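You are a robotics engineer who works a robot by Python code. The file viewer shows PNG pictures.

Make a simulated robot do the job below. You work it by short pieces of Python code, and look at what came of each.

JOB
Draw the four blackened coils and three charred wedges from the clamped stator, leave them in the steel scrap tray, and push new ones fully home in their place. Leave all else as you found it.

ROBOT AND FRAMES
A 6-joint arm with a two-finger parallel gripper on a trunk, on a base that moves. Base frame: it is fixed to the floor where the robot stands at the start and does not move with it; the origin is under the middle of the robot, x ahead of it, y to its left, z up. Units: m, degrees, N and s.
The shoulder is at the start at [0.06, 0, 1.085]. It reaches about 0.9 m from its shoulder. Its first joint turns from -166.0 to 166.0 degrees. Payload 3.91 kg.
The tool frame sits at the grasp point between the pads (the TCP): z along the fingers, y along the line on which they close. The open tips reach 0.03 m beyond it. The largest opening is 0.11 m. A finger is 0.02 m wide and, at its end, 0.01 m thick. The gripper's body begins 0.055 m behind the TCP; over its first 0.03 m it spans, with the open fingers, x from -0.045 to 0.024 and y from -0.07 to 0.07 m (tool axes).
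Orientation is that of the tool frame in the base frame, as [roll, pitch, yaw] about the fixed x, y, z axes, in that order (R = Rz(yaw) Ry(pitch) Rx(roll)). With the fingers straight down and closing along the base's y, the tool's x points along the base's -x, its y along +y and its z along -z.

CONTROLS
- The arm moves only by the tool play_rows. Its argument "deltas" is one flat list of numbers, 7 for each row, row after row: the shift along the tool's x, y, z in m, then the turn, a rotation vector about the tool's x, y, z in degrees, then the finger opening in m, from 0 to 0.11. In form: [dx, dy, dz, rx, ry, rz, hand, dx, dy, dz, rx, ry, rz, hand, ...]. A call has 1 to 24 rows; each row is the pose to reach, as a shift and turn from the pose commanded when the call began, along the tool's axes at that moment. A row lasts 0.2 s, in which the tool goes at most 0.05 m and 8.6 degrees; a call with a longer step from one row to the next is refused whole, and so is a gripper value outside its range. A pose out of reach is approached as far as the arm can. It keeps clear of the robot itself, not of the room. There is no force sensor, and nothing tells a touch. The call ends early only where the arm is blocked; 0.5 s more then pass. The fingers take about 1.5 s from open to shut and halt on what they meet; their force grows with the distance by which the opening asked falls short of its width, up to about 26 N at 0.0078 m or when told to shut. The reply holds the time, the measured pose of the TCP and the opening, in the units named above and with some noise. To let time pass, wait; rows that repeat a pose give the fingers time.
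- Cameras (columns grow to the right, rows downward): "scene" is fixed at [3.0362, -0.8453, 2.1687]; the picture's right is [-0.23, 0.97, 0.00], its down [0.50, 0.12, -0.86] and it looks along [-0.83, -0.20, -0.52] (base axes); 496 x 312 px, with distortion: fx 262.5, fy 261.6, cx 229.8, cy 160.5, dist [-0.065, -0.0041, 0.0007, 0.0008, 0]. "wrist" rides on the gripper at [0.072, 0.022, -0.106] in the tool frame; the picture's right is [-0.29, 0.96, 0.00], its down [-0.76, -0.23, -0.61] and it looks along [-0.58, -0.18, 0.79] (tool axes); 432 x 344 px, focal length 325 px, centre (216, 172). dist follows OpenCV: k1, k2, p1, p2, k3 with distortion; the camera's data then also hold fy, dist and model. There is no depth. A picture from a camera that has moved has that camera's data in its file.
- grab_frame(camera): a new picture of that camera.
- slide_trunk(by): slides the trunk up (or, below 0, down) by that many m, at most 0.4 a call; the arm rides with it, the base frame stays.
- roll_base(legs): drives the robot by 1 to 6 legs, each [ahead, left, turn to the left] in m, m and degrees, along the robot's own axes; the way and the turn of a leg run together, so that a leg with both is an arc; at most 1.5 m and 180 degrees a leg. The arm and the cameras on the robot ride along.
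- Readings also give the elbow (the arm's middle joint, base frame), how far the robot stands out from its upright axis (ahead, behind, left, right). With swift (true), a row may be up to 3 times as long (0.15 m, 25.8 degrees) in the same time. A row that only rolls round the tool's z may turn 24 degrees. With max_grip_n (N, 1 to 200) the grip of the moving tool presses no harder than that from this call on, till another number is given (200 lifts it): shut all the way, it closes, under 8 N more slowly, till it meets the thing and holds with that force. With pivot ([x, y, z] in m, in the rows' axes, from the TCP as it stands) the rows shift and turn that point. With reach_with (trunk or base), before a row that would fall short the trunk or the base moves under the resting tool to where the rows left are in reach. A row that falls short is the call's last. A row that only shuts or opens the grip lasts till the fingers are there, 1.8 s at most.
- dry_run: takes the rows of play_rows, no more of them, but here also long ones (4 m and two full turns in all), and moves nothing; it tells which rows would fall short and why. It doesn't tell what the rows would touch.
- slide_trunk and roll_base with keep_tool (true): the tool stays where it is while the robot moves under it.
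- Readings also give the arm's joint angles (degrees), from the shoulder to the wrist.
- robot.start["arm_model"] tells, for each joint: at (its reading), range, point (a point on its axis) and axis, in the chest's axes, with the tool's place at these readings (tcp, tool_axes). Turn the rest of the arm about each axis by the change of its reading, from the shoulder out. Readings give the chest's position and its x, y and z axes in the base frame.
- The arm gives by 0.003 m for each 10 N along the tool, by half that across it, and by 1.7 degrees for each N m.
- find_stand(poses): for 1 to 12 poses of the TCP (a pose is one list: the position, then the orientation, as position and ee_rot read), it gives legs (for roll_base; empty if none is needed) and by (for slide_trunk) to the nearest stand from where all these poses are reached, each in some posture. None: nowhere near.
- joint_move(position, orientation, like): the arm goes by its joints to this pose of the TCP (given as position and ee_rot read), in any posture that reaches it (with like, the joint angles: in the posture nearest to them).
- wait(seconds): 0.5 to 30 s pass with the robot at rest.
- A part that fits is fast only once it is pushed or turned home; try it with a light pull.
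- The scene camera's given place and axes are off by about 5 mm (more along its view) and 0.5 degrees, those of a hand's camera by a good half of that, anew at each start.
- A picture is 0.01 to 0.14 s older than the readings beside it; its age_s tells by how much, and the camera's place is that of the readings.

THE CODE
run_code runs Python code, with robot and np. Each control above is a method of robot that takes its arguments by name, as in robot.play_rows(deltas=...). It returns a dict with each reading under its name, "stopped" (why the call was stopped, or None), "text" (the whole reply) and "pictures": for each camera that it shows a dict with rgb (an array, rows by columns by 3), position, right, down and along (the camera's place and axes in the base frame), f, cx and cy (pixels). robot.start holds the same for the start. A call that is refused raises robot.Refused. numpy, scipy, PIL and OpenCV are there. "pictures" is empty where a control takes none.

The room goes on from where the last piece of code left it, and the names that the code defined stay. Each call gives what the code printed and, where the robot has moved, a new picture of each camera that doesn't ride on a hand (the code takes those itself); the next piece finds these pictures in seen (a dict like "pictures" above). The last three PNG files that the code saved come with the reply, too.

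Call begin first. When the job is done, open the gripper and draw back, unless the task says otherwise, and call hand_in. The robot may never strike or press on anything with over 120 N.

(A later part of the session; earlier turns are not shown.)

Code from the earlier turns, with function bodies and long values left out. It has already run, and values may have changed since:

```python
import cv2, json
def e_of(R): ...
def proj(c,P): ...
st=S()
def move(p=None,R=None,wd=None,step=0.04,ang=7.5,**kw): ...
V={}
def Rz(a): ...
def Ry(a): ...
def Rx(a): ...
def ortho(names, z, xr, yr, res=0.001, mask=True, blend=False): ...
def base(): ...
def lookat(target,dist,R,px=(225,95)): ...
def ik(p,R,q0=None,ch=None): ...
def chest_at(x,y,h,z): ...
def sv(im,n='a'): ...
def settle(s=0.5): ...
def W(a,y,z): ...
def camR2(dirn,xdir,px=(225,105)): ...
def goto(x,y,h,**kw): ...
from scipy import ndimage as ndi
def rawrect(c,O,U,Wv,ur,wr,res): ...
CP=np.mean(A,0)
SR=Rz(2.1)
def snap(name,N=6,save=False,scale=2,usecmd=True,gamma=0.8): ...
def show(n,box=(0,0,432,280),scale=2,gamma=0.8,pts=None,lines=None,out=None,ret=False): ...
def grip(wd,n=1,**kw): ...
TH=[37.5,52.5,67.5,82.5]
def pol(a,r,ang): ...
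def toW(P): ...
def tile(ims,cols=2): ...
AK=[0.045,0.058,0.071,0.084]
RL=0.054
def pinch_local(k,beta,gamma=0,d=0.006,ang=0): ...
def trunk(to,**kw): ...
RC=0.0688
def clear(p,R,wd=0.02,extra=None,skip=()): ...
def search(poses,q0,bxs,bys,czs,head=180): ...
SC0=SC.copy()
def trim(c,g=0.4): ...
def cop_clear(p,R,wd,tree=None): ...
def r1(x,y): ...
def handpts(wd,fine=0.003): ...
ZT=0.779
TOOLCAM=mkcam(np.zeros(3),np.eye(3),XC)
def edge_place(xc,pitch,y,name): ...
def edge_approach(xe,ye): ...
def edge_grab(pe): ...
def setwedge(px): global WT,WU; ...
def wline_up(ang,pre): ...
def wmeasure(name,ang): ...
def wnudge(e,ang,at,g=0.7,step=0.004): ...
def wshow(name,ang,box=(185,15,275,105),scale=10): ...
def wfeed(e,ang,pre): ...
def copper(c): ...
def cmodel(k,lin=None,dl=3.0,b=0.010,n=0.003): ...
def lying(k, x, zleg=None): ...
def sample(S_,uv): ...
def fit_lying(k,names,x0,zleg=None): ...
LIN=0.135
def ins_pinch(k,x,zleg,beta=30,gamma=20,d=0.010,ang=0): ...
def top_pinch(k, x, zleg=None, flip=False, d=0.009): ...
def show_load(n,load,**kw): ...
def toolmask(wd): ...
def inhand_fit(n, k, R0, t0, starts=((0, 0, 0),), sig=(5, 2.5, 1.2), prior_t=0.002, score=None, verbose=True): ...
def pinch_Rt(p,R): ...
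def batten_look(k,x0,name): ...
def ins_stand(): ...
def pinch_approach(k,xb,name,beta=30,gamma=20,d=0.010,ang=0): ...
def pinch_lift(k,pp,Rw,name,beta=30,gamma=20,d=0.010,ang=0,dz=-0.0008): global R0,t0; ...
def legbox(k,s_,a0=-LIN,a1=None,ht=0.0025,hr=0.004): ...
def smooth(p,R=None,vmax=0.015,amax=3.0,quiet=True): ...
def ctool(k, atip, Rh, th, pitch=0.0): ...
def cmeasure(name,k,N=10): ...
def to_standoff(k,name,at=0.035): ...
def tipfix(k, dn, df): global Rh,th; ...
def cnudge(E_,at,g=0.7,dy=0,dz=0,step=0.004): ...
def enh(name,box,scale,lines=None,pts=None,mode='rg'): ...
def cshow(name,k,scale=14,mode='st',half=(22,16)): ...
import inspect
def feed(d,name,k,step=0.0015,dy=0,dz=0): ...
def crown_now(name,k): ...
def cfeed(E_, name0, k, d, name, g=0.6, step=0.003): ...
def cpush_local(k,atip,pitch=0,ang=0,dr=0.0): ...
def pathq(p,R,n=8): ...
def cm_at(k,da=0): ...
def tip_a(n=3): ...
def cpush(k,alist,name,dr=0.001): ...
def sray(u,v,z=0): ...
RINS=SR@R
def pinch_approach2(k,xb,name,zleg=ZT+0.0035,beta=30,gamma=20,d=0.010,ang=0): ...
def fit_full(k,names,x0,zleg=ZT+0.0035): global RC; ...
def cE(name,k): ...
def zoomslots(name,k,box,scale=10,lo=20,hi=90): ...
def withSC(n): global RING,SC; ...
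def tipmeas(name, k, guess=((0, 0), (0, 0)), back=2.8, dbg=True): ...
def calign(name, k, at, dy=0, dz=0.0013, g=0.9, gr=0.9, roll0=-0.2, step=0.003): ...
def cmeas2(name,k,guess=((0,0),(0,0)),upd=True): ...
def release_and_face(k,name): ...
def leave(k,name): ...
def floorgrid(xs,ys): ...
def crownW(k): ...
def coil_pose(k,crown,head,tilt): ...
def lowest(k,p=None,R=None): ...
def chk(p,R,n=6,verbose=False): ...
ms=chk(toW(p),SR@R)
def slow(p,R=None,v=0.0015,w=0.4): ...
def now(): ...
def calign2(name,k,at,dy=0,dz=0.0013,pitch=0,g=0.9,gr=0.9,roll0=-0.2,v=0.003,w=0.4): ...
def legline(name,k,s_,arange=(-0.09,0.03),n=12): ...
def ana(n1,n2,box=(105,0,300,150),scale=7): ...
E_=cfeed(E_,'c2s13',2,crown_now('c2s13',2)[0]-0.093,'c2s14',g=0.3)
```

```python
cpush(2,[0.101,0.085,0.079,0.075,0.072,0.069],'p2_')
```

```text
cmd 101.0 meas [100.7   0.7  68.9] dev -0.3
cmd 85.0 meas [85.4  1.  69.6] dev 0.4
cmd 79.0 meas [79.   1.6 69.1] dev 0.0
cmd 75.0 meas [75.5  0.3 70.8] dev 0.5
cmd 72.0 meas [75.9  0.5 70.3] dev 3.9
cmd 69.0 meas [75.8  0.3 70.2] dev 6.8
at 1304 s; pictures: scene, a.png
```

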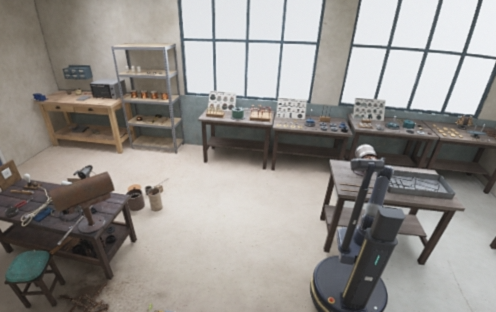

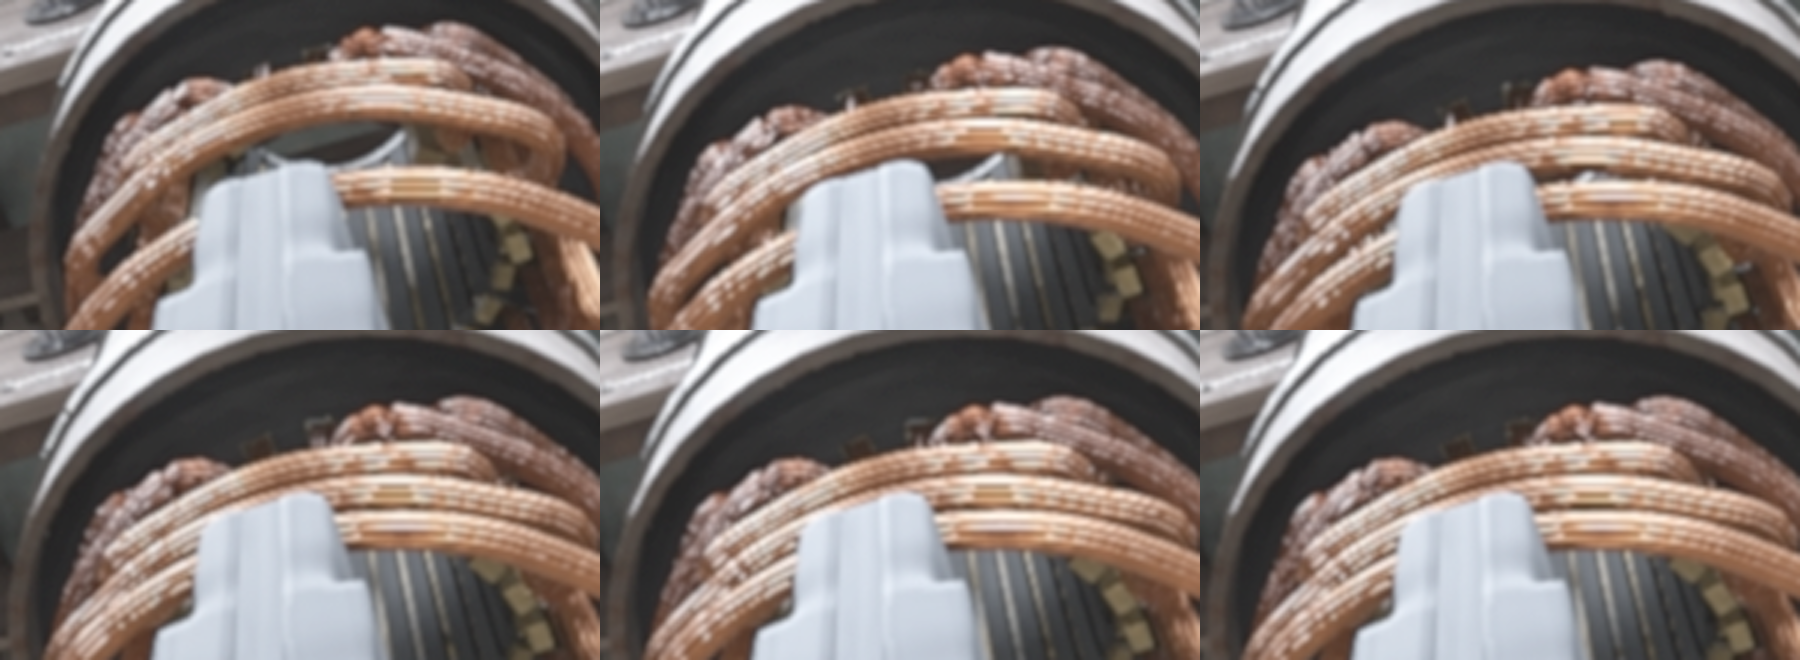

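```python
leave(2,'p2z')
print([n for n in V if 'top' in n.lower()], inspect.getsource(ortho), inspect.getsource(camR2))
Rv=camR2([-0.05,0,-1],[1,0,0],(225,105)); pv=lookat(W(0.06,0,0.069),0.20,Rv,(225,105)); print(pv,e_of(Rv),clear(pv,Rv,0.0),cop_clear(pv,Rv,0.0)); 
Rv2=camR2([-0.05,0,-1],[-1,0,0],(225,105)); pv2=lookat(W(0.06,0,0.069),0.20,Rv2,(225,105)); print(pv2,e_of(Rv2),clear(pv2,Rv2,0.0)); 
for ch in (0.86,1.0,1.1):
    b=base(); print(ch,ik(pv,Rv,[10,30,60,0,80,0],chest_at(b[0],b[1],b[2],ch)),ik(pv2,Rv2,[10,30,60,0,50,170],chest_at(b[0],b[1],b[2],ch)))
```

```text
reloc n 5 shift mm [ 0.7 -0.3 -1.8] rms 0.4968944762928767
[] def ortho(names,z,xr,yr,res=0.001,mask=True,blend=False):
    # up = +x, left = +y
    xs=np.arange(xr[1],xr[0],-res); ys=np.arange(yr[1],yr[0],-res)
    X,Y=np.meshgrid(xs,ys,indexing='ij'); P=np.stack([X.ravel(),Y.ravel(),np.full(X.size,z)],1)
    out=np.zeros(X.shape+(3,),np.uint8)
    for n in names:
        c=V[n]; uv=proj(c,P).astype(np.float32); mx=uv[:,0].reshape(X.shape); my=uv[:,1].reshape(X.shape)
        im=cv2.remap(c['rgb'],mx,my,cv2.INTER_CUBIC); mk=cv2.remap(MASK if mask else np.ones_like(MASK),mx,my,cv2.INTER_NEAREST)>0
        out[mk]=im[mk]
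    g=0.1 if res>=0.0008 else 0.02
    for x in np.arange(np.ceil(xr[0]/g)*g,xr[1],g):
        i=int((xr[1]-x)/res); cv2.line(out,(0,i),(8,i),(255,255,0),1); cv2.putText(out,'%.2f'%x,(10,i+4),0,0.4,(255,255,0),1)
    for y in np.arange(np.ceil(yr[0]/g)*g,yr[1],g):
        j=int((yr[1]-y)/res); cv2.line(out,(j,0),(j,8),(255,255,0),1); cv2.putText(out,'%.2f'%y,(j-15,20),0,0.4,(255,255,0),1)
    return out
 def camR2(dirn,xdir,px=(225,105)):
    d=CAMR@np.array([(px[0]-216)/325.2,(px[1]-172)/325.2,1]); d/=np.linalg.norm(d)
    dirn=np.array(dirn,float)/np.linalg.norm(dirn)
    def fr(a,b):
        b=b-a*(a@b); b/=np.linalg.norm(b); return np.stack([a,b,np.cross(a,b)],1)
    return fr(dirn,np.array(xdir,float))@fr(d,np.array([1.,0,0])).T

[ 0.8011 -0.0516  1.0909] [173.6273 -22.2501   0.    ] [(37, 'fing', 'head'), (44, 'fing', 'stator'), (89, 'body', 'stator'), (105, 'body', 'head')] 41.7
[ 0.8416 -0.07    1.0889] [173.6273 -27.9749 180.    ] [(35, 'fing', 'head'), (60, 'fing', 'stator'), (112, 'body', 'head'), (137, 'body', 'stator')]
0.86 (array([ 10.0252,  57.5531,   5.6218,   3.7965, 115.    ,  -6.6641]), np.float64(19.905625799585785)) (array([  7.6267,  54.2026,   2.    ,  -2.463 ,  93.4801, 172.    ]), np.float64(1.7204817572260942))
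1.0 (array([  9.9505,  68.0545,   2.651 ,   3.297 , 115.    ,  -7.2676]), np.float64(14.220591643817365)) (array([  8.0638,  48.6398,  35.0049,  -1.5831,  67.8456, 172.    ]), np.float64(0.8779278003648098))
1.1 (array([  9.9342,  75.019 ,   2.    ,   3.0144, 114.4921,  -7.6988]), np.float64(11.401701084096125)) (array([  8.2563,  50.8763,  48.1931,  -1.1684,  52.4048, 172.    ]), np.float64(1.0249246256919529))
at 1306 s; pictures: scene, a.png
```

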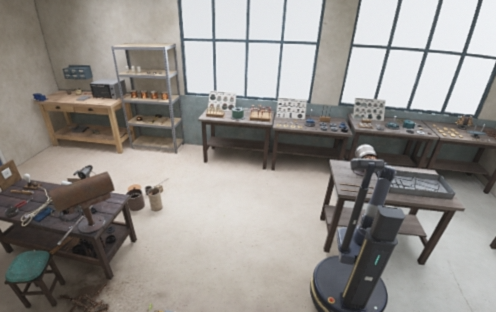

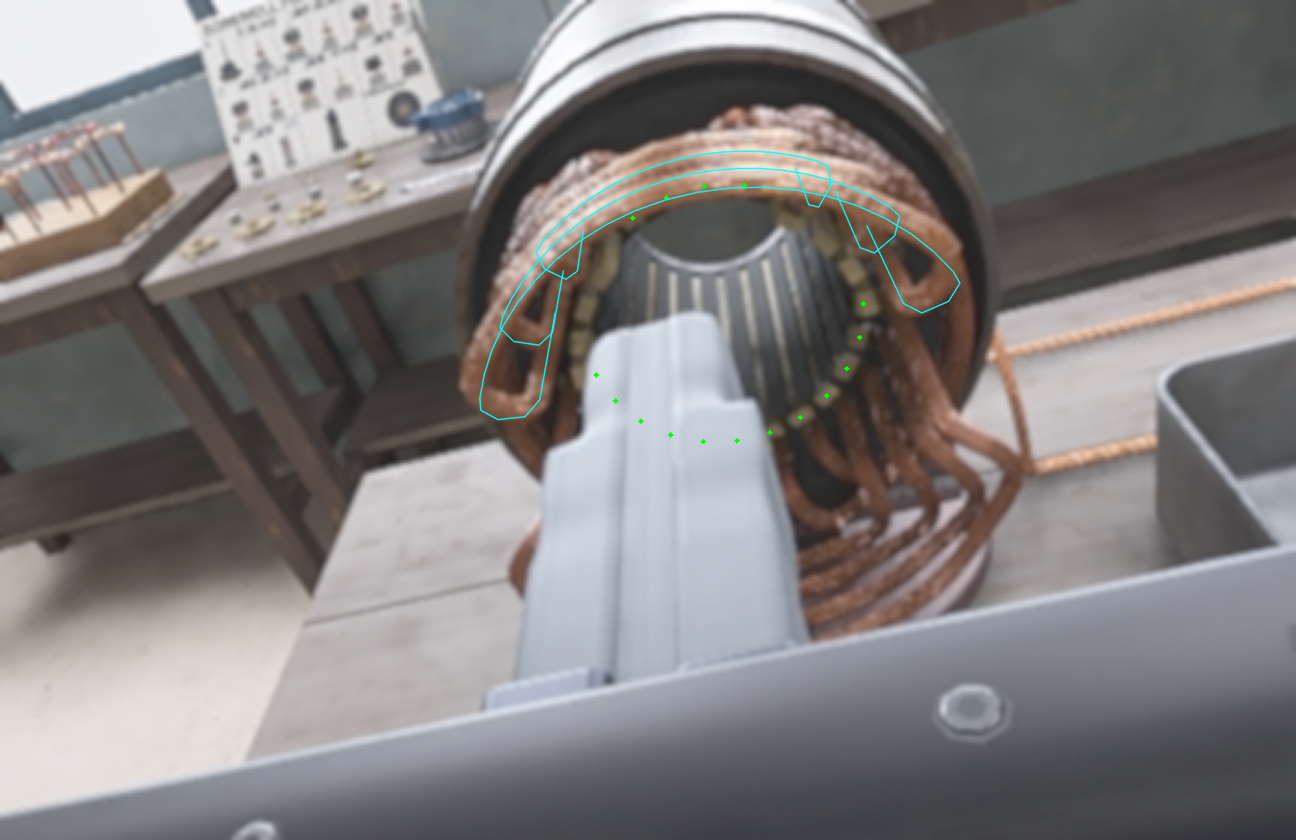

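```python
move([0.98,-0.08,1.08],quiet=True); move([0.98,-0.10,1.16],RINS,quiet=True); trunk(1.05)
Rv=camR2([-0.03,0,-1],[0,-1,0],(225,85)); pv=lookat(W(0.06,0,0.069),0.23,Rv,(225,85)); print(pv,clear(pv,Rv,0.0),cop_clear(pv,Rv,0.0))
ms=chk(pv+[0,0,0.06],Rv); assert min(ms)>0
move(pv+[0,0,0.06],Rv,quiet=True); move(pv,Rv,quiet=True); settle(); snap('top3',N=10)
sv(tile([show('top3',box=(130,0,330,180),scale=4,ret=True),show('top3',box=(130,0,330,180),scale=4,ret=True,lines=[cm_at(j) for j in range(3)])]),'a')
```

```text
chest [1.5811, -0.1881, 1.0462]
t 1313.0 p [0.9792, -0.0985, 1.3393] e [122.2, -11.0, -71.4] w 0.0002 j [23.5, 18.1, 0.0, 59.6, 46.0, 64.5, 48.1] stop None
[ 0.832  -0.0334  1.1211] [(68, 'fing', 'head'), (78, 'fing', 'stator'), (146, 'body', 'stator'), (149, 'body', 'head')] 78.1
q [ 18.  64.   2.  25. 106.  83.] margins [36, 27, 13, -13, -99, -99]
Traceback (most recent call last):
  File "code172", line 3, in <module>
    ms=chk(pv+[0,0,0.06],Rv); assert min(ms)>0
                                     ^^^^^^^^^
AssertionError
at 1313 s; pictures: scene
```

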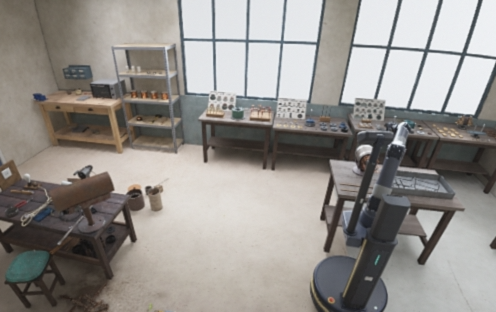

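```python
goto(1.47,-0.17,180)
ms=chk(pv+[0,0,0.04],Rv); assert min(ms)>0
move(pv+[0,0,0.04],Rv,quiet=True); move(pv,Rv,quiet=True); settle(); snap('top3',N=10)
sv(tile([show('top3',box=(130,0,330,180),scale=4,ret=True),show('top3',box=(130,0,330,180),scale=4,ret=True,lines=[cm_at(j) for j in range(3)])]),'a')
```

```text
base [1.4733, -0.1759, 179.6] None
t 1314.5 p [0.8699, -0.0951, 1.339] e [122.2, -11.1, -71.4] w 0.0002 j [23.5, 18.1, 0.0, 59.5, 46.0, 64.5, 48.2] stop None
q [ 21.  52.  24.  24. 105.  76.] margins [34, 36, 31, 25, 18, 9]
at 1317 s; pictures: scene, a.png
```

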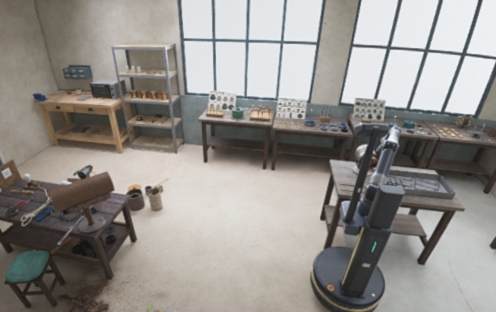

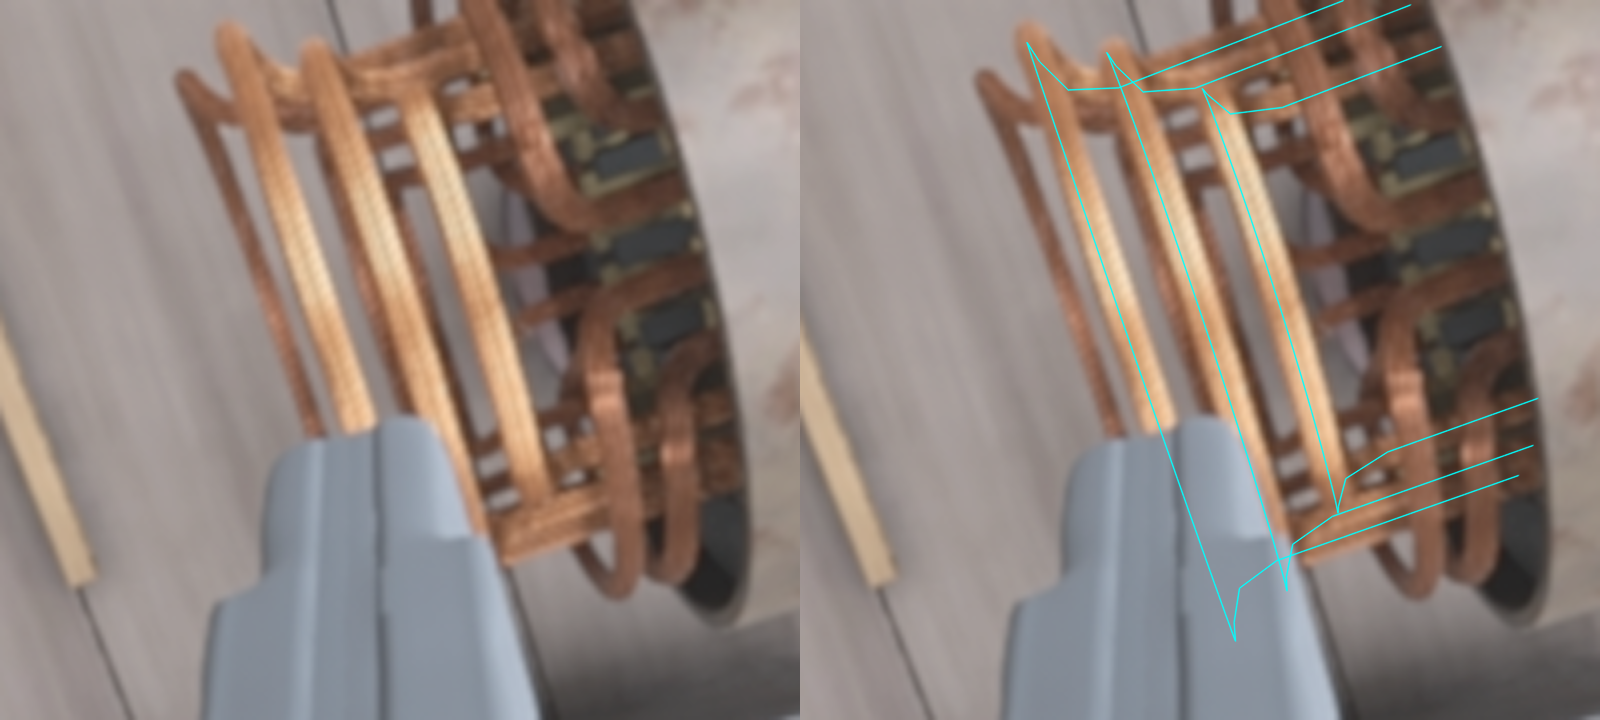

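```python
def arcpos(name,k,angs=(-30,-20,-10,0,10),lower=False,rng=0.006):
    c=V[name]; a=c['f32']; S_=a[...,0]-a[...,2]+0.25*a.mean(2); out=[]
    for g in angs:
        da=np.arange(-rng,rng,0.0001); P=toW(np.array([pol(AK[k]+d,RC,(180-g) if lower else g) for d in da])); uv=proj(c,P)
        I=ndi.map_coordinates(S_,[uv[:,1],uv[:,0]],order=3); gr=np.gradient(ndi.gaussian_filter1d(I,3)); n=len(da)//2
        lo=da[np.argmax(gr[:n])]; hi=da[n+np.argmin(gr[n:])]; out.append((round((lo+hi)*500,1),round((hi-lo)*1000,1)))
    return out
for k in range(3): print(k,[tuple(map(float,x)) for x in arcpos('top3',k)])
print('low3',[tuple(map(float,x)) for x in arcpos('top3',3,lower=True)])
def rect_top(name,z,res=0.00012):
    im,UU,WW=rawrect(V[name],W(0,0,z),SR[:,0],SR[:,1],(-0.005,0.10),(-0.075,0.05),res); return im
im=rect_top('top3',0.0688); 
for a in AK+[0.032,0.019]: x=int((a+0.005)/0.00012); cv2.line(im,(x,0),(x,im.shape[0]),(0,255,255),1)
sv(im,'a')
```

```text
0 [(-1.1, 5.4), (-0.9, 5.9), (-0.9, 5.7), (-0.6, 6.1), (-0.5, 6.1)]
1 [(-1.0, 6.1), (-1.0, 5.9), (0.7, 8.9), (-0.6, 6.2), (-0.3, 6.1)]
2 [(-1.0, 5.4), (-0.8, 5.7), (-0.7, 5.8), (-0.6, 5.6), (-0.2, 5.7)]
low3 [(-0.6, 3.9), (-0.8, 5.0), (-0.6, 5.2), (0.3, 3.7), (0.2, 3.4)]
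at 1317 s; pictures: a.png
```

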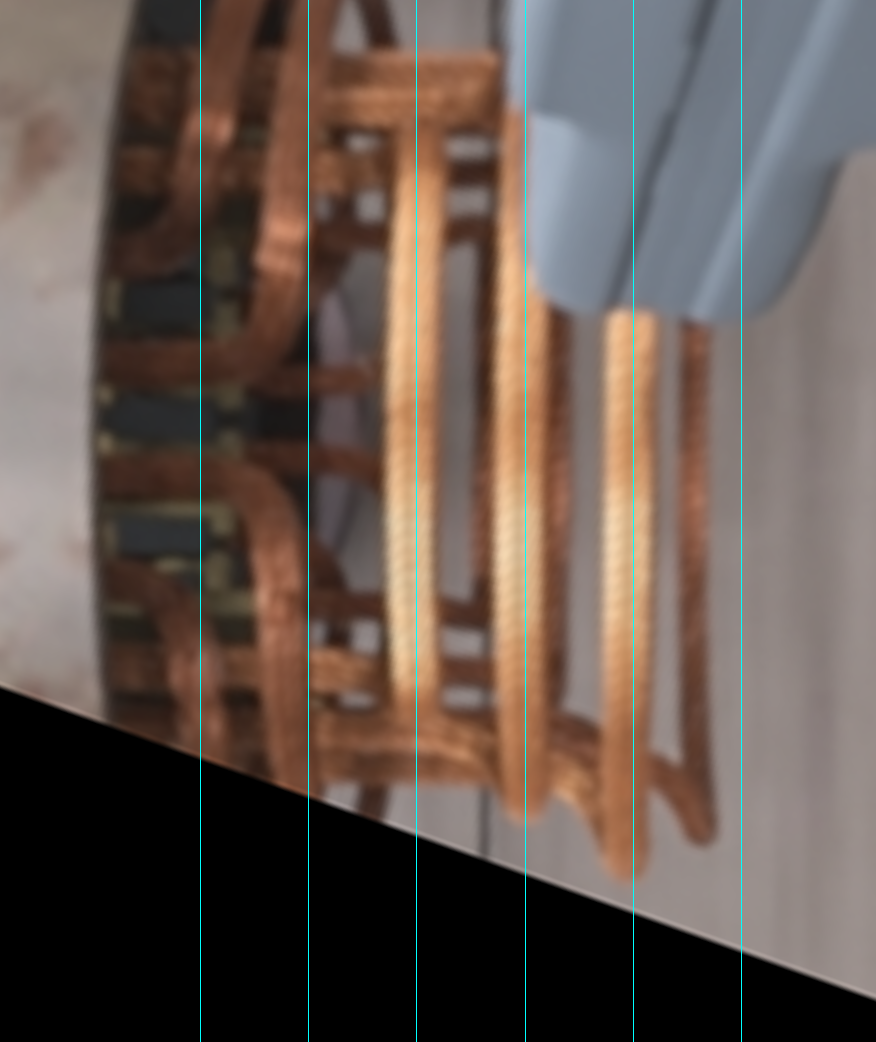

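```python
from scipy.optimize import linprog
def grip_cap(k,beta,gamma,ang,mu=1.0,tilt=0,rw=0.0031,N=26.0):
    M=cmodel(k); seg=np.linalg.norm(np.diff(M,axis=0),axis=1); com=((M[1:]+M[:-1])/2*seg[:,None]).sum(0)/seg.sum(); Wt=seg.sum()*0.27*9.81
    p,R=pinch_local(k,beta,gamma,0.012,ang); ts=np.linspace(ang-40,ang+40,801); A=np.array([pol(AK[k],RC,t) for t in ts]); Q=(A-p)@R
    n=R[:,1]*np.sign(R[:,1]@pol(0,1,ang))   # outward pad normal
    ok=np.abs(Q[:,0])<=0.01; idx=np.where(ok)[0]; i0,i1=idx[0],idx[-1]; h=A@n; im=idx[np.argmax(h[idx])]
    cs=[]
    for i,sg in ((i0,1),(i1,1),(im,-1)):
        t=pol(0,1,ts[i]+90); nn=sg*n-(sg*n@t)*t; nn/=np.linalg.norm(nn); cs.append((A[i]-nn*rw,nn,sg))
    cols=[]
    for P,nn,sg in cs:
        e1=np.cross(nn,R[:,2]); e1/=np.linalg.norm(e1); e2=np.cross(nn,e1)
        for a in np.arange(16)*np.pi/8:
            f=nn+mu*(np.cos(a)*e1+np.sin(a)*e2); cols.append(np.r_[f,np.cross(P-com,f),0.5*sg*(f@n)])
    g=Ry(tilt)@np.array([0,0,-Wt]); Aeq=np.c_[np.array(cols).T,np.r_[g,0,0,0,0]]
    s=linprog(np.r_[np.zeros(len(cols)),-1],A_eq=Aeq,b_eq=np.r_[np.zeros(6),N],bounds=(0,None)); return s.x[-1] if s.success else 0
for mu in (0.6,0.7,1.0): print(mu,[round(grip_cap(k,b,20,0,mu),2) for k,b in ((0,30),(1,34),(2,30),(3,30))],round(grip_cap(2,20,20,0,mu,tilt=7),2),round(grip_cap(3,30,8,0,mu,tilt=18),2))
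MK=toolmask(0.006)
def tipvis(k,beta,gamma,ang,d=0.012):
    R_,t_=pinch_Rt(*pinch_local(k,beta,gamma,d,ang)); out=[]
    for s_ in (-1,1):
        u,v=proj(TOOLCAM,R_@pol(-LIN,RL,s_*TH[k])+t_)[0]; ok=8<u<424 and 8<v<336 and MK[int(v)-5:int(v)+6,int(u)-5:int(u)+6].min()>0; out.append((int(u),int(v),'ok' if ok else '--'))
    return out
res=[]
for ang in (-70,-55,-40,-20,0,20,40,55,70):
    for beta in (-45,-30,-15,0,15,30,45,60):
        for gamma in (0,20,35,50):
            res.append((round(grip_cap(3,beta,gamma,ang,0.65),2),ang,beta,gamma,tipvis(3,beta,gamma,ang)))
res.sort(key=lambda r:-r[0])
for r in res[:12]: print(r)
print()
for r in [r for r in res if r[4][0][2]=='ok' and r[4][1][2]=='ok'][:14]: print(r)
print()
for r in [r for r in res if r[4][0][2]=='ok' or r[4][1][2]=='ok'][:14]: print(r)
```

```text
0.6 [np.float64(1.3), np.float64(1.14), np.float64(0.99), np.float64(0.88)] 1.05 1.12
0.7 [np.float64(1.49), np.float64(1.3), np.float64(1.14), np.float64(1.01)] 1.21 1.29
1.0 [np.float64(2.06), np.float64(1.79), np.float64(1.57), np.float64(1.39)] 1.67 1.78
(np.float64(1.72), -70, 60, 50, [(499, 110, '--'), (402, 191, '--')])
(np.float64(1.6), 70, 60, 50, [(386, 144, 'ok'), (512, 141, '--')])
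(np.float64(1.55), 55, 60, 50, [(388, 130, 'ok'), (512, 161, '--')])
(np.float64(1.54), -55, 60, 50, [(485, 97, '--'), (413, 201, '--')])
(np.float64(1.53), 70, 45, 50, [(324, 163, 'ok'), (429, 166, '--')])
(np.float64(1.49), -70, 45, 50, [(420, 140, 'ok'), (336, 207, '--')])
(np.float64(1.42), -40, 60, 50, [(468, 89, '--'), (426, 209, '--')])
(np.float64(1.41), 40, 60, 50, [(394, 117, 'ok'), (506, 180, '--')])
(np.float64(1.38), 55, 45, 50, [(327, 151, 'ok'), (428, 183, '--')])
(np.float64(1.38), 70, 30, 50, [(268, 178, '--'), (362, 185, 'ok')])
(np.float64(1.36), -55, 45, 50, [(409, 129, 'ok'), (345, 216, '--')])
(np.float64(1.33), -70, 30, 50, [(355, 162, 'ok'), (278, 219, '--')])

(np.float64(1.16), 70, 45, 35, [(311, 109, 'ok'), (413, 118, 'ok')])
(np.float64(1.14), -70, 45, 35, [(407, 92, 'ok'), (321, 152, 'ok')])
(np.float64(1.08), 55, 45, 35, [(314, 97, 'ok'), (411, 134, 'ok')])
(np.float64(1.07), -55, 45, 35, [(398, 79, 'ok'), (330, 161, 'ok')])
(np.float64(1.05), -40, 45, 35, [(386, 69, 'ok'), (340, 168, 'ok')])
(np.float64(1.05), -20, 45, 35, [(367, 64, 'ok'), (356, 173, 'ok')])
(np.float64(1.05), 20, 45, 35, [(333, 73, 'ok'), (391, 163, 'ok')])
(np.float64(1.05), 40, 45, 35, [(321, 85, 'ok'), (404, 148, 'ok')])
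(np.float64(1.01), -70, -30, 35, [(134, 163, 'ok'), (39, 224, 'ok')])
(np.float64(1.01), 20, 30, 35, [(277, 92, 'ok'), (329, 174, 'ok')])
(np.float64(1.0), -70, 45, 20, [(400, 40, 'ok'), (309, 98, 'ok')])
(np.float64(1.0), -20, 30, 35, [(308, 85, 'ok'), (298, 183, 'ok')])
(np.float64(1.0), 0, 45, 35, [(349, 65, 'ok'), (374, 171, 'ok')])
(np.float64(1.0), 70, 45, 20, [(300, 52, 'ok'), (403, 68, 'ok')])

(np.float64(1.6), 70, 60, 50, [(386, 144, 'ok'), (512, 141, '--')])
(np.float64(1.55), 55, 60, 50, [(388, 130, 'ok'), (512, 161, '--')])
(np.float64(1.53), 70, 45, 50, [(324, 163, 'ok'), (429, 166, '--')])
(np.float64(1.49), -70, 45, 50, [(420, 140, 'ok'), (336, 207, '--')])
(np.float64(1.41), 40, 60, 50, [(394, 117, 'ok'), (506, 180, '--')])
(np.float64(1.38), 55, 45, 50, [(327, 151, 'ok'), (428, 183, '--')])
(np.float64(1.38), 70, 30, 50, [(268, 178, '--'), (362, 185, 'ok')])
(np.float64(1.36), -55, 45, 50, [(409, 129, 'ok'), (345, 216, '--')])
(np.float64(1.33), -70, 30, 50, [(355, 162, 'ok'), (278, 219, '--')])
(np.float64(1.3), -70, 60, 35, [(488, 67, '--'), (384, 138, 'ok')])
(np.float64(1.3), -40, 45, 50, [(396, 120, 'ok'), (357, 222, '--')])
(np.float64(1.3), 40, 45, 50, [(333, 140, 'ok'), (423, 198, '--')])
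(np.float64(1.29), 70, 60, 35, [(373, 90, 'ok'), (495, 98, '--')])
(np.float64(1.25), 20, 60, 50, [(406, 102, 'ok'), (490, 199, '--')])
at 1317 s; pictures: none, as the robot has not moved
```

```python
res=[]
for ang in (-72,-66,-60,-52,-45):
    for beta in (30,38,45,52):
        for gamma in (38,42,46,50,54):
            d=0.013; p,R=pinch_local(3,beta,gamma,d,ang); cam=p+R@CP
            H=handpts(0.018); HP=np.vstack(list(H.values()))@R.T+p
            M=cmodel(3); far=np.linalg.norm(M-pol(AK[3],RC,ang),axis=1)>0.03
            from scipy.spatial import cKDTree
            selfc=cKDTree(HP).query(M[far])[0].min()-0.0031
            res.append((float(round(grip_cap(3,beta,gamma,ang,0.6),2)),ang,beta,gamma,tipvis(3,beta,gamma,ang,d),'z',np.round(R[:,2],2).tolist(),'cam',np.round(cam-[AK[3],0,0],3).tolist(),'low',round(float(HP[:,2].min()-0.004)*1e3),'self',round(float(selfc)*1e3,1)))
res.sort(key=lambda r:-r[0])
for r in [r for r in res if r[4][0][2]=='ok' and r[4][1][2]=='ok'][:14]: print(r)
print()
for r in [r for r in res if r[4][0][2]=='ok'][:8]: print(r)
```

```text
(1.28, -72, 45, 46, [(417, 130, 'ok'), (331, 191, 'ok')], 'z', [-0.49, 0.24, -0.84], 'cam', [0.081, -0.16, 0.092], 'low', -3, 'self', 12.0)
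(1.22, -72, 38, 46, [(386, 140, 'ok'), (304, 197, 'ok')], 'z', [-0.55, 0.18, -0.82], 'cam', [0.094, -0.15, 0.089], 'low', -3, 'self', 11.5)
(1.19, -72, 45, 42, [(414, 117, 'ok'), (327, 177, 'ok')], 'z', [-0.53, 0.29, -0.8], 'cam', [0.083, -0.165, 0.084], 'low', -3, 'self', 12.7)
(1.15, -66, 45, 42, [(410, 112, 'ok'), (330, 181, 'ok')], 'z', [-0.53, 0.21, -0.83], 'cam', [0.083, -0.155, 0.101], 'low', 3, 'self', 14.8)
(1.13, -72, 38, 42, [(382, 127, 'ok'), (300, 183, 'ok')], 'z', [-0.59, 0.23, -0.78], 'cam', [0.096, -0.155, 0.08], 'low', -3, 'self', 12.7)
(1.12, -72, 45, 38, [(411, 104, 'ok'), (323, 162, 'ok')], 'z', [-0.56, 0.34, -0.76], 'cam', [0.084, -0.169, 0.075], 'low', -3, 'self', 13.3)
(1.11, -60, 45, 42, [(407, 107, 'ok'), (334, 184, 'ok')], 'z', [-0.53, 0.12, -0.84], 'cam', [0.083, -0.144, 0.116], 'low', 8, 'self', 14.0)
(1.09, -66, 38, 42, [(379, 122, 'ok'), (303, 187, 'ok')], 'z', [-0.59, 0.15, -0.8], 'cam', [0.096, -0.145, 0.096], 'low', 2, 'self', 14.2)
(1.08, -66, 45, 38, [(407, 99, 'ok'), (326, 166, 'ok')], 'z', [-0.56, 0.26, -0.79], 'cam', [0.084, -0.16, 0.092], 'low', 3, 'self', 15.3)
(1.08, -52, 45, 42, [(401, 101, 'ok'), (339, 188, 'ok')], 'z', [-0.53, 0.0, -0.85], 'cam', [0.083, -0.126, 0.135], 'low', 16, 'self', 12.9)
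(1.06, -72, 38, 38, [(379, 114, 'ok'), (296, 168, 'ok')], 'z', [-0.62, 0.27, -0.74], 'cam', [0.097, -0.159, 0.071], 'low', -3, 'self', 13.8)
(1.06, -60, 38, 42, [(376, 117, 'ok'), (306, 190, 'ok')], 'z', [-0.59, 0.06, -0.81], 'cam', [0.096, -0.134, 0.111], 'low', 8, 'self', 13.4)
(1.05, -60, 45, 38, [(404, 93, 'ok'), (330, 170, 'ok')], 'z', [-0.56, 0.17, -0.81], 'cam', [0.084, -0.15, 0.108], 'low', 8, 'self', 15.0)
(1.03, -52, 38, 42, [(370, 111, 'ok'), (311, 194, 'ok')], 'z', [-0.59, -0.05, -0.81], 'cam', [0.096, -0.118, 0.128], 'low', 15, 'self', 12.7)

(1.51, -66, 45, 54, [(422, 150, 'ok'), (343, 225, '--')], 'z', [-0.42, 0.05, -0.91], 'cam', [0.076, -0.138, 0.124], 'low', 3, 'self', 10.8)
(1.48, -72, 38, 54, [(394, 167, 'ok'), (312, 227, '--')], 'z', [-0.46, 0.09, -0.88], 'cam', [0.089, -0.141, 0.106], 'low', -3, 'self', 8.7)
(1.45, -60, 45, 54, [(417, 146, 'ok'), (347, 229, '--')], 'z', [-0.42, -0.04, -0.91], 'cam', [0.076, -0.124, 0.138], 'low', 9, 'self', 10.0)
(1.42, -66, 38, 54, [(391, 162, 'ok'), (315, 231, '--')], 'z', [-0.46, 0.0, -0.89], 'cam', [0.089, -0.129, 0.12], 'low', 3, 'self', 10.0)
(1.39, -72, 30, 54, [(361, 177, 'ok'), (281, 233, '--')], 'z', [-0.51, 0.03, -0.86], 'cam', [0.102, -0.128, 0.101], 'low', -4, 'self', 8.0)
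(1.39, -72, 45, 50, [(421, 143, 'ok'), (335, 206, '--')], 'z', [-0.45, 0.2, -0.87], 'cam', [0.079, -0.155, 0.101], 'low', -3, 'self', 10.8)
(1.39, -52, 45, 54, [(411, 140, 'ok'), (353, 233, '--')], 'z', [-0.42, -0.17, -0.89], 'cam', [0.076, -0.104, 0.154], 'low', 17, 'self', 9.7)
(1.36, -60, 38, 54, [(387, 157, 'ok'), (318, 235, '--')], 'z', [-0.46, -0.09, -0.88], 'cam', [0.089, -0.116, 0.133], 'low', 9, 'self', 9.3)
at 1317 s; pictures: none, as the robot has not moved
```

```python
G3=dict(beta=45,gamma=43,d=0.013,ang=-62)
print([round(grip_cap(3,45,43,-62,0.6,tilt=t),2) for t in (0,5,15,30,45)],tipvis(3,45,43,-62,0.013))
x3=np.array([0.595,0.04,92.])
for dy in (0,0.03,0.06,0.1):
    pp,Rw=ins_pinch(3,x3+[0,dy,0],ZT+0.0035,**G3); print(dy,pp,clear(pp,Rw,0.018),clear(pp-Rw[:,2]*0.04,Rw,0.018)[:2])
pp,Rw=ins_pinch(3,x3,ZT+0.0035,**G3)
poses=[(pp-Rw[:,2]*0.05,Rw),(pp,Rw),(pp+[0,0.08,0.15],Rw)]
o=search(poses,[0,30,70,20,70,0],[0.03,0.08],[-0.3,-0.15,0.0,0.15],[0.8,0.9,1.0],head=0)
p,R=pinch_local(3,45,43,0.013,-62); poses=[(toW(p+[a,0,0]),SR@R) for a in (0.24,0.135,0.02)]
o=search(poses,[20,30,70,20,70,60],[1.48,1.53,1.58],[-0.25,-0.17,-0.05],[0.9,1.0,1.1],head=180)
move(st.p+[0.05,0,0.06],quiet=True); move([0.92,-0.12,1.30],RINS,quiet=True)
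goto(1.55,-0.85,90); goto(0.8,-0.85,90); goto(0.07,-0.85,0); goto(0.05,-0.15,0)
```

```text
[np.float64(1.14), np.float64(1.2), np.float64(1.35), np.float64(1.17), np.float64(0.93)] [(409, 111, 'ok'), (333, 187, 'ok')]
0 [0.5323 0.029  0.8221] [(-18, 'back', 'stator'), (-15, 'body', 'stator'), (3, 'body', 'stand'), (4, 'back', 'stand')] [(-13, 'back', 'stator'), (-13, 'body', 'stator')]
0.03 [0.5323 0.059  0.8221] [(-17, 'back', 'stator'), (-5, 'body', 'stator'), (2, 'back', 'stand'), (4, 'body', 'stand')] [(-14, 'back', 'stator'), (-14, 'body', 'stator')]
0.06 [0.5323 0.089  0.8221] [(-10, 'back', 'stator'), (6, 'fing', 'table'), (13, 'back', 'stand'), (15, 'body', 'stator')] [(-14, 'back', 'stator'), (-11, 'body', 'stator')]
0.1 [0.5323 0.129  0.8221] [(6, 'fing', 'table'), (16, 'back', 'stator'), (41, 'back', 'stand'), (46, 'body', 'stator')] [(0, 'back', 'stator'), (15, 'body', 'stator')]
(np.float64(42.8), 0.03, 0.15, 1.0, [array([ 31.,  46.,  83.,  34.,  67., -88.]), array([ 28.,  50.,  85.,  36.,  60., -90.]), array([ 19.,  31.,  87.,  34.,  70., -72.])])
(np.float64(39.5), 0.03, 0.0, 1.0, [array([ 14.,  40.,  95.,  42.,  54., -81.]), array([ 10.,  46.,  95.,  46.,  48., -84.]), array([ -1.,  28.,  92.,  38.,  59., -58.])])
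(np.float64(36.6), 0.03, -0.15, 0.9, [array([ -7.,  28.,  93.,  38.,  54., -54.]), array([-10.,  33.,  93.,  42.,  48., -56.]), array([-20.,  25.,  77.,  30.,  63., -29.])])
(np.float64(36.6), 0.08, 0.15, 1.0, [array([ 35.,  42.,  92.,  33.,  64., -93.]), array([ 31.,  46.,  94.,  37.,  57., -96.]), array([ 21.,  25.,  96.,  35.,  69., -76.])])
(np.float64(25.7), 1.58, -0.05, 1.0, [array([-16.,  14., 106., -27.,  34.,  85.]), array([-12.,  28.,  86., -22.,  38.,  77.]), array([-10.,  44.,  60., -17.,  47.,  70.])])
(np.float64(20.8), 1.58, -0.25, 1.0, [array([ 19.,  15., 105.,   7.,  29.,  27.]), array([14., 28., 86.,  1., 33., 36.]), array([11., 44., 60., -2., 44., 41.])])
(np.float64(20.4), 1.58, -0.17, 1.0, [array([  5.,  12., 108.,  -8.,  28.,  52.]), array([ 3., 27., 88., -9., 33., 54.]), array([ 2., 43., 62., -8., 43., 53.])])
(np.float64(19.6), 1.53, -0.25, 1.0, [array([ 22.,   8., 113.,  11.,  28.,  21.]), array([16., 22., 95.,  3., 31., 33.]), array([12., 37., 72., -1., 38., 40.])])
base [1.5576, -0.8332, 91.8] None
t 1328.0 p [1.5924, -0.2803, 1.2993] e [122.6, -11.2, -159.5] w 0.0002 j [21.4, 8.3, 0.0, 77.2, 47.5, 58.0, 43.2] stop None
base [0.8216, -0.8505, 90.7] None
t 1332.3 p [0.8648, -0.2998, 1.2997] e [122.6, -11.3, -160.3] w 0.0002 j [21.4, 8.2, 0.0, 77.2, 47.5, 58.0, 43.2] stop None
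base [0.0561, -0.8492, -0.7] None
t 1340.2 p [0.6059, -0.911, 1.2979] e [122.6, -11.2, 108.3] w 0.0002 j [21.4, 8.3, 0.0, 77.2, 47.5, 58.0, 43.2] stop None
base [0.0433, -0.1525, 0.7] None
t 1344.4 p [0.5971, -0.2033, 1.3001] e [122.6, -11.3, 109.5] w 0.0002 j [19.7, 7.6, 0.0, 77.8, 46.3, 56.7, 44.5] stop None
at 1344 s; pictures: scene
```

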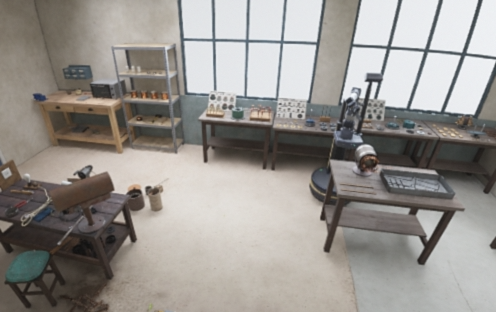

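```python
goto(0.04,0.10,0)
RL3=np.stack([[0,1.,0],[1.,0,0],[0,0,-1.]],1); print(np.linalg.det(RL3))
P=np.array([0.55,0.20,1.12]); ms=chk(P,RL3); assert min(ms)>5; move(P,RL3,wd=0.03,quiet=True); trunk(0.92)
Rv=Rx(15)@RL3; P=np.array([0.58,0.19,0.97]); print(clear(P,Rv,0.03)); ms=chk(P,Rv); move(P,Rv,quiet=True); settle(); snap('k3a')
P=np.array([0.56,0.20,0.90]); print(clear(P,RL3,0.03)); ms=chk(P,RL3); move(P,RL3,quiet=True); settle(); snap('k3b')
x3=fit_lying(3,['k3a','k3b'],x3); R_,t_=lying(3,x3)
sv(tile([show(n,scale=2,lines=[cmodel(3)@R_.T+t_],ret=True) for n in ('k3a','k3b')]),'b')
```

```text
base [0.0445, 0.1024, -0.2] None
t 1346.4 p [0.5962, 0.0455, 1.302] e [122.7, -11.2, 108.8] w 0.0002 j [21.4, 8.3, 0.0, 77.2, 47.5, 58.0, 43.3] stop None
1.0
q [-13.  25.  71.  -0.  84. 103.] margins [20, 21, 23, 27, 32, 31]
chest [0.0452, 0.1012, 0.9211]
t 1351.2 p [0.5515, 0.2008, 0.9925] e [-180.0, 0.3, 90.0] w 0.0301 j [-12.9, 24.9, 0.0, 71.3, -0.2, 83.8, 102.7] stop None
[(119, 'back', 'stator'), (119, 'fing', 'tray'), (121, 'body', 'stator'), (157, 'fing', 'stator')]
q [-5. 29. 70. 15. 80. 92.] margins [32, 33, 33, 34, 35, 35]
[(90, 'fing', 'table'), (102, 'fing', 'tray'), (117, 'body', 'tray'), (133, 'back', 'stator')]
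q [-13.  31.  79.  -0.  70. 102.] margins [37, 39, 40, 42, 43, 43]
fit 3 [ 0.5998  0.0402 91.7401] 0.437
at 1354 s; pictures: scene, b.png
```

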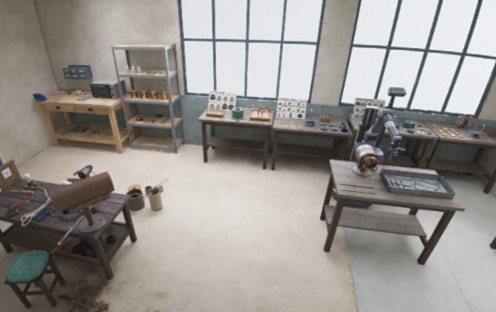

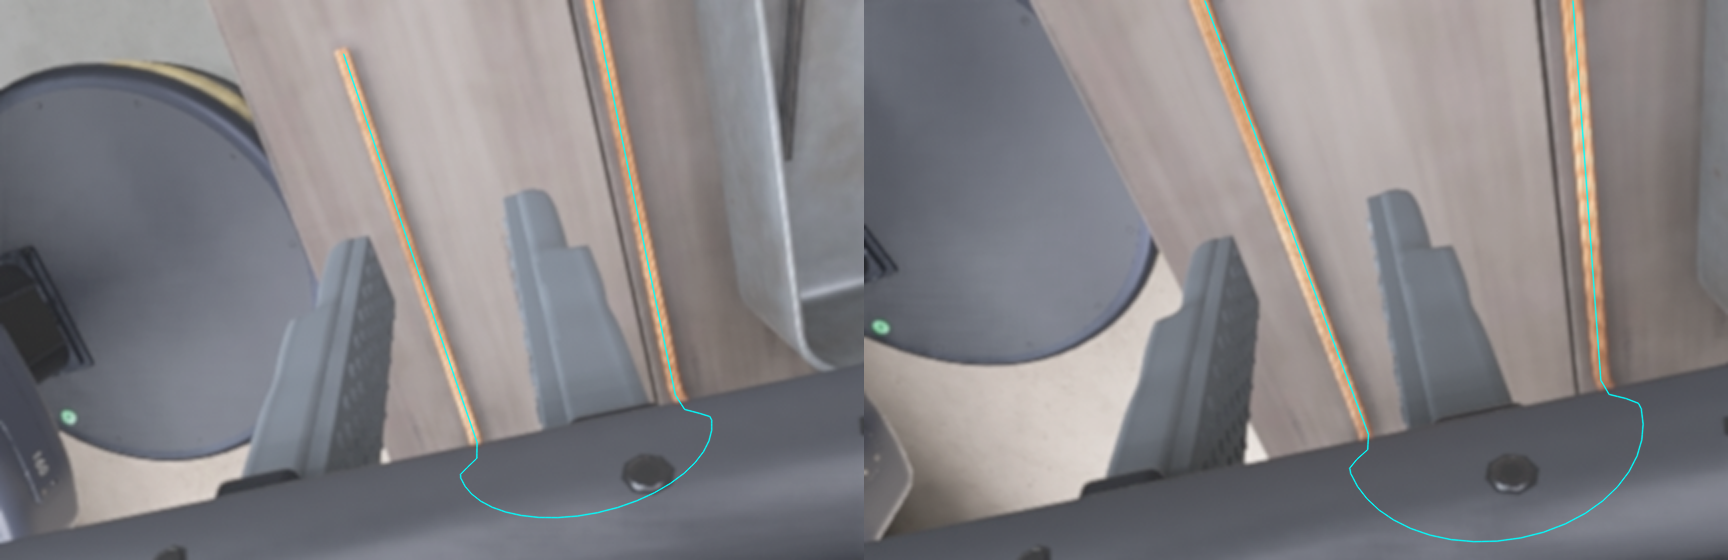

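```python
R_,t_=lying(3,x3); pl=R_@pol(-0.04,0.055,-82.5)+t_; print(pl)
Rg=Rz(x3[2]-90)@RL3; P=np.r_[pl[:2],ZT+0.031]
move(P+[0,0,0.025],Rg,wd=0.022,quiet=True); settle(); c=snap('k3c'); trim(c,0.7)
move(P+[0,0,0.0003],Rg,step=0.005,quiet=True); r=settle(); print(r['position']); c=snap('k3d'); grip(0.0); r=settle(); print(r['width'],r['position']); snap('k3e')
sv(tile([show(n,scale=2,ret=True) for n in ('k3d','k3e')]),'b')
```

```text
[0.5416 0.1625 0.7826]
[0.5413, 0.162, 0.8091]
0.0051 [0.5415, 0.1616, 0.8095]
at 1359 s; pictures: scene, b.png
```

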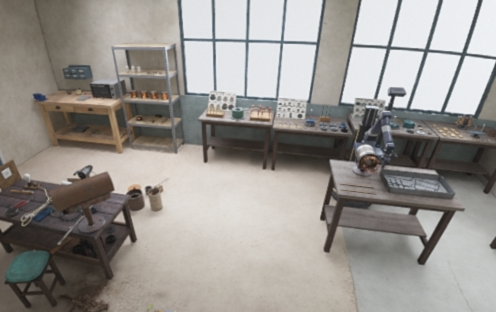

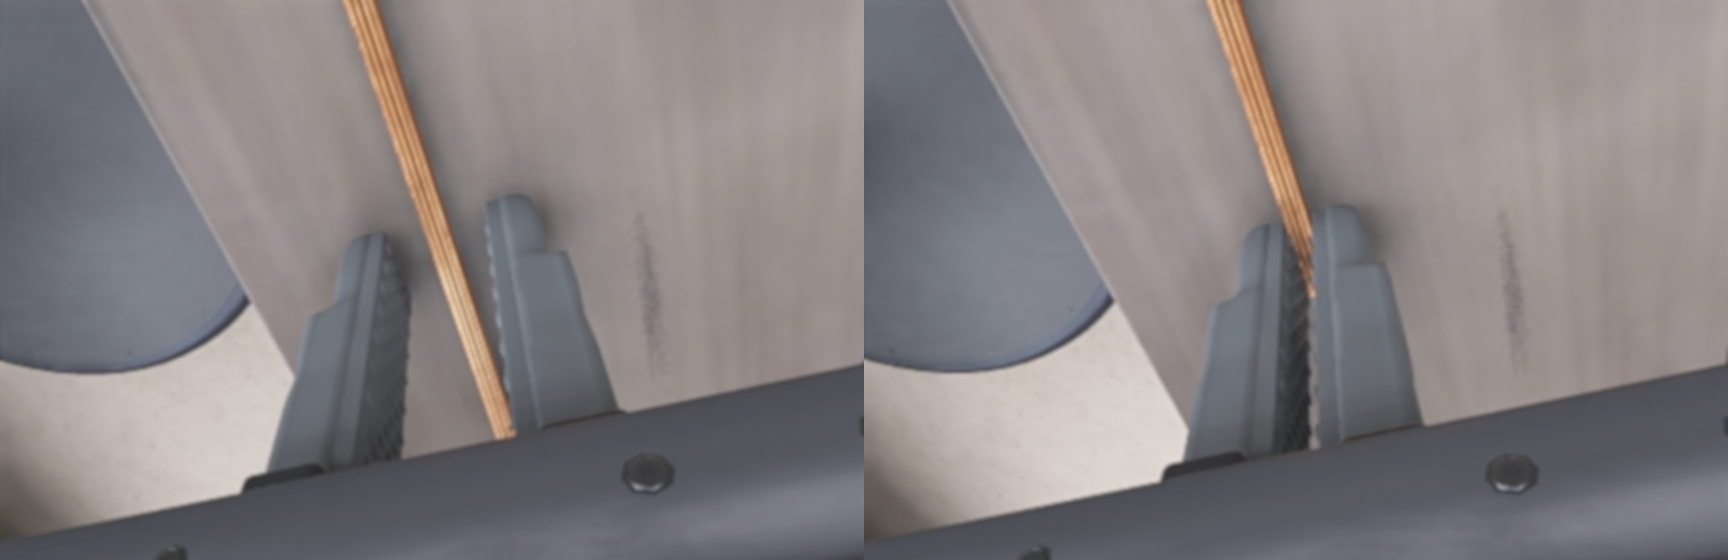

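```python
P0=st.p.copy(); move(P0+[0,0,0.003],step=0.001,quiet=True); smooth(P0+[-0.010,0.22,0.003],vmax=0.02); settle(); snap('k3f')
move(st.p-[0,0,0.0022],step=0.001,quiet=True); r=settle(); print(r['width'],r['position']); grip(0.022); move(st.p+[0,0,0.10],step=0.02,quiet=True)
x3=x3+[-0.010,0.22,0]
Rv=Rx(10)@RL3; P=np.array([0.57,0.30,0.98]); move(P,Rv,quiet=True); settle(); snap('k3g')
pp,Rw=ins_pinch(3,x3,ZT+0.0035,**G3); P=pp-Rw[:,2]*0.06+[0,0,0.05]; print(clear(P,Rw,0.018),clear(pp,Rw,0.018)); ms=chk(P,Rw,8)
sv(tile([show(n,scale=2,ret=True) for n in ('k3f','k3g')]),'b')
```

```text
0.0051 [0.5319, 0.3828, 0.8113]
[(97, 'back', 'stator'), (107, 'body', 'stator'), (107, 'fing', 'table'), (144, 'back', 'stand')] [(6, 'fing', 'table'), (55, 'body', 'table'), (70, 'back', 'table'), (78, 'cam', 'table')]
q [ -2.  21.  95.  36.  61. -54.] margins [40, 37, 35, 33, 32, 32, 32, 33]
at 1370 s; pictures: scene, b.png
```

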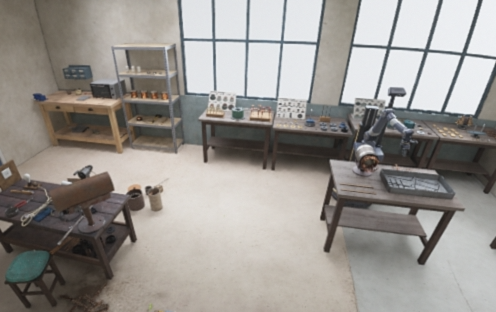

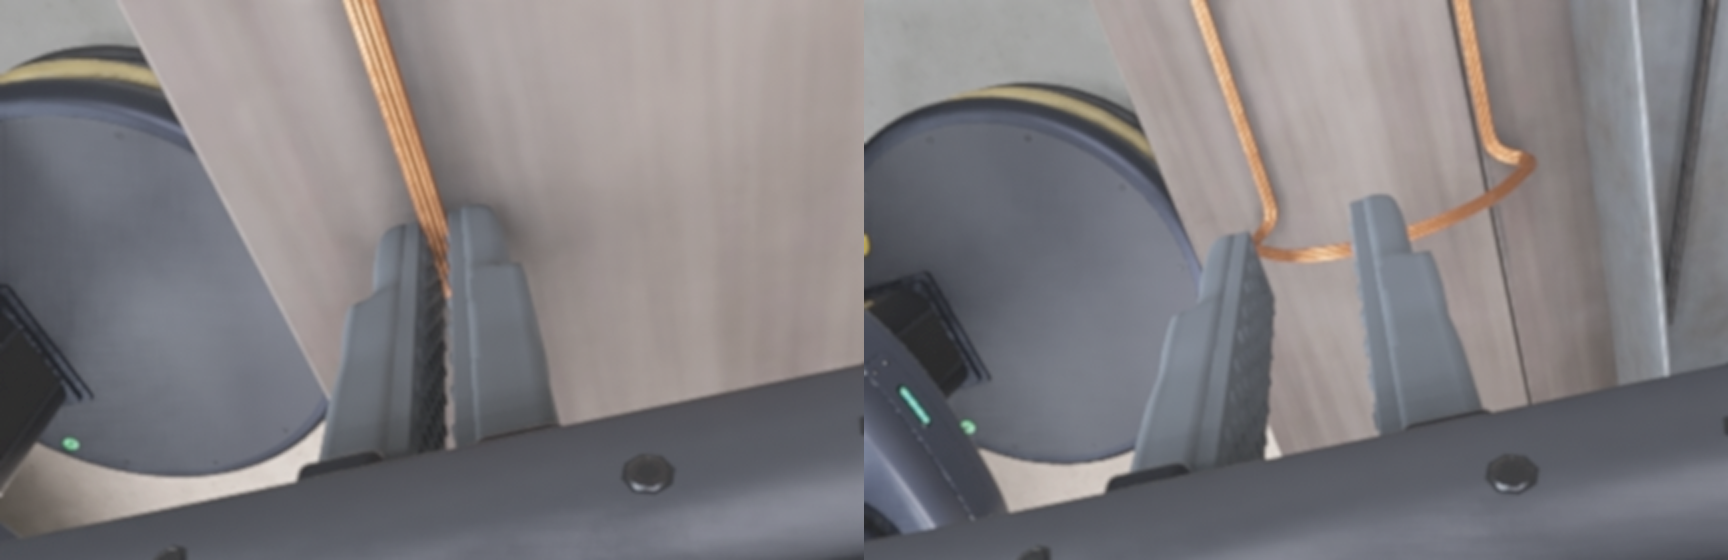

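```python
move(P+[0,0,0.03],Rw,wd=0.018,quiet=True); settle(); snap('k3h'); move(pp-Rw[:,2]*0.06,Rw,quiet=True); settle(); snap('k3i')
x3=fit_lying(3,['k3g','k3h','k3i'],x3); R_,t_=lying(3,x3)
xf=fit_full(3,['k3g','k3h','k3i'],x3)
sv(tile([show(n,scale=2,lines=[cmodel(3)@R_.T+t_],ret=True) for n in ('k3g','k3h','k3i')],2),'b')
```

```text
fit 3 [ 0.5887  0.2645 91.7553] 0.62
[ 0.5886  0.2646 91.8006  0.0682  0.7829] 0.6257067124048868
at 1377 s; pictures: scene, b.png
```

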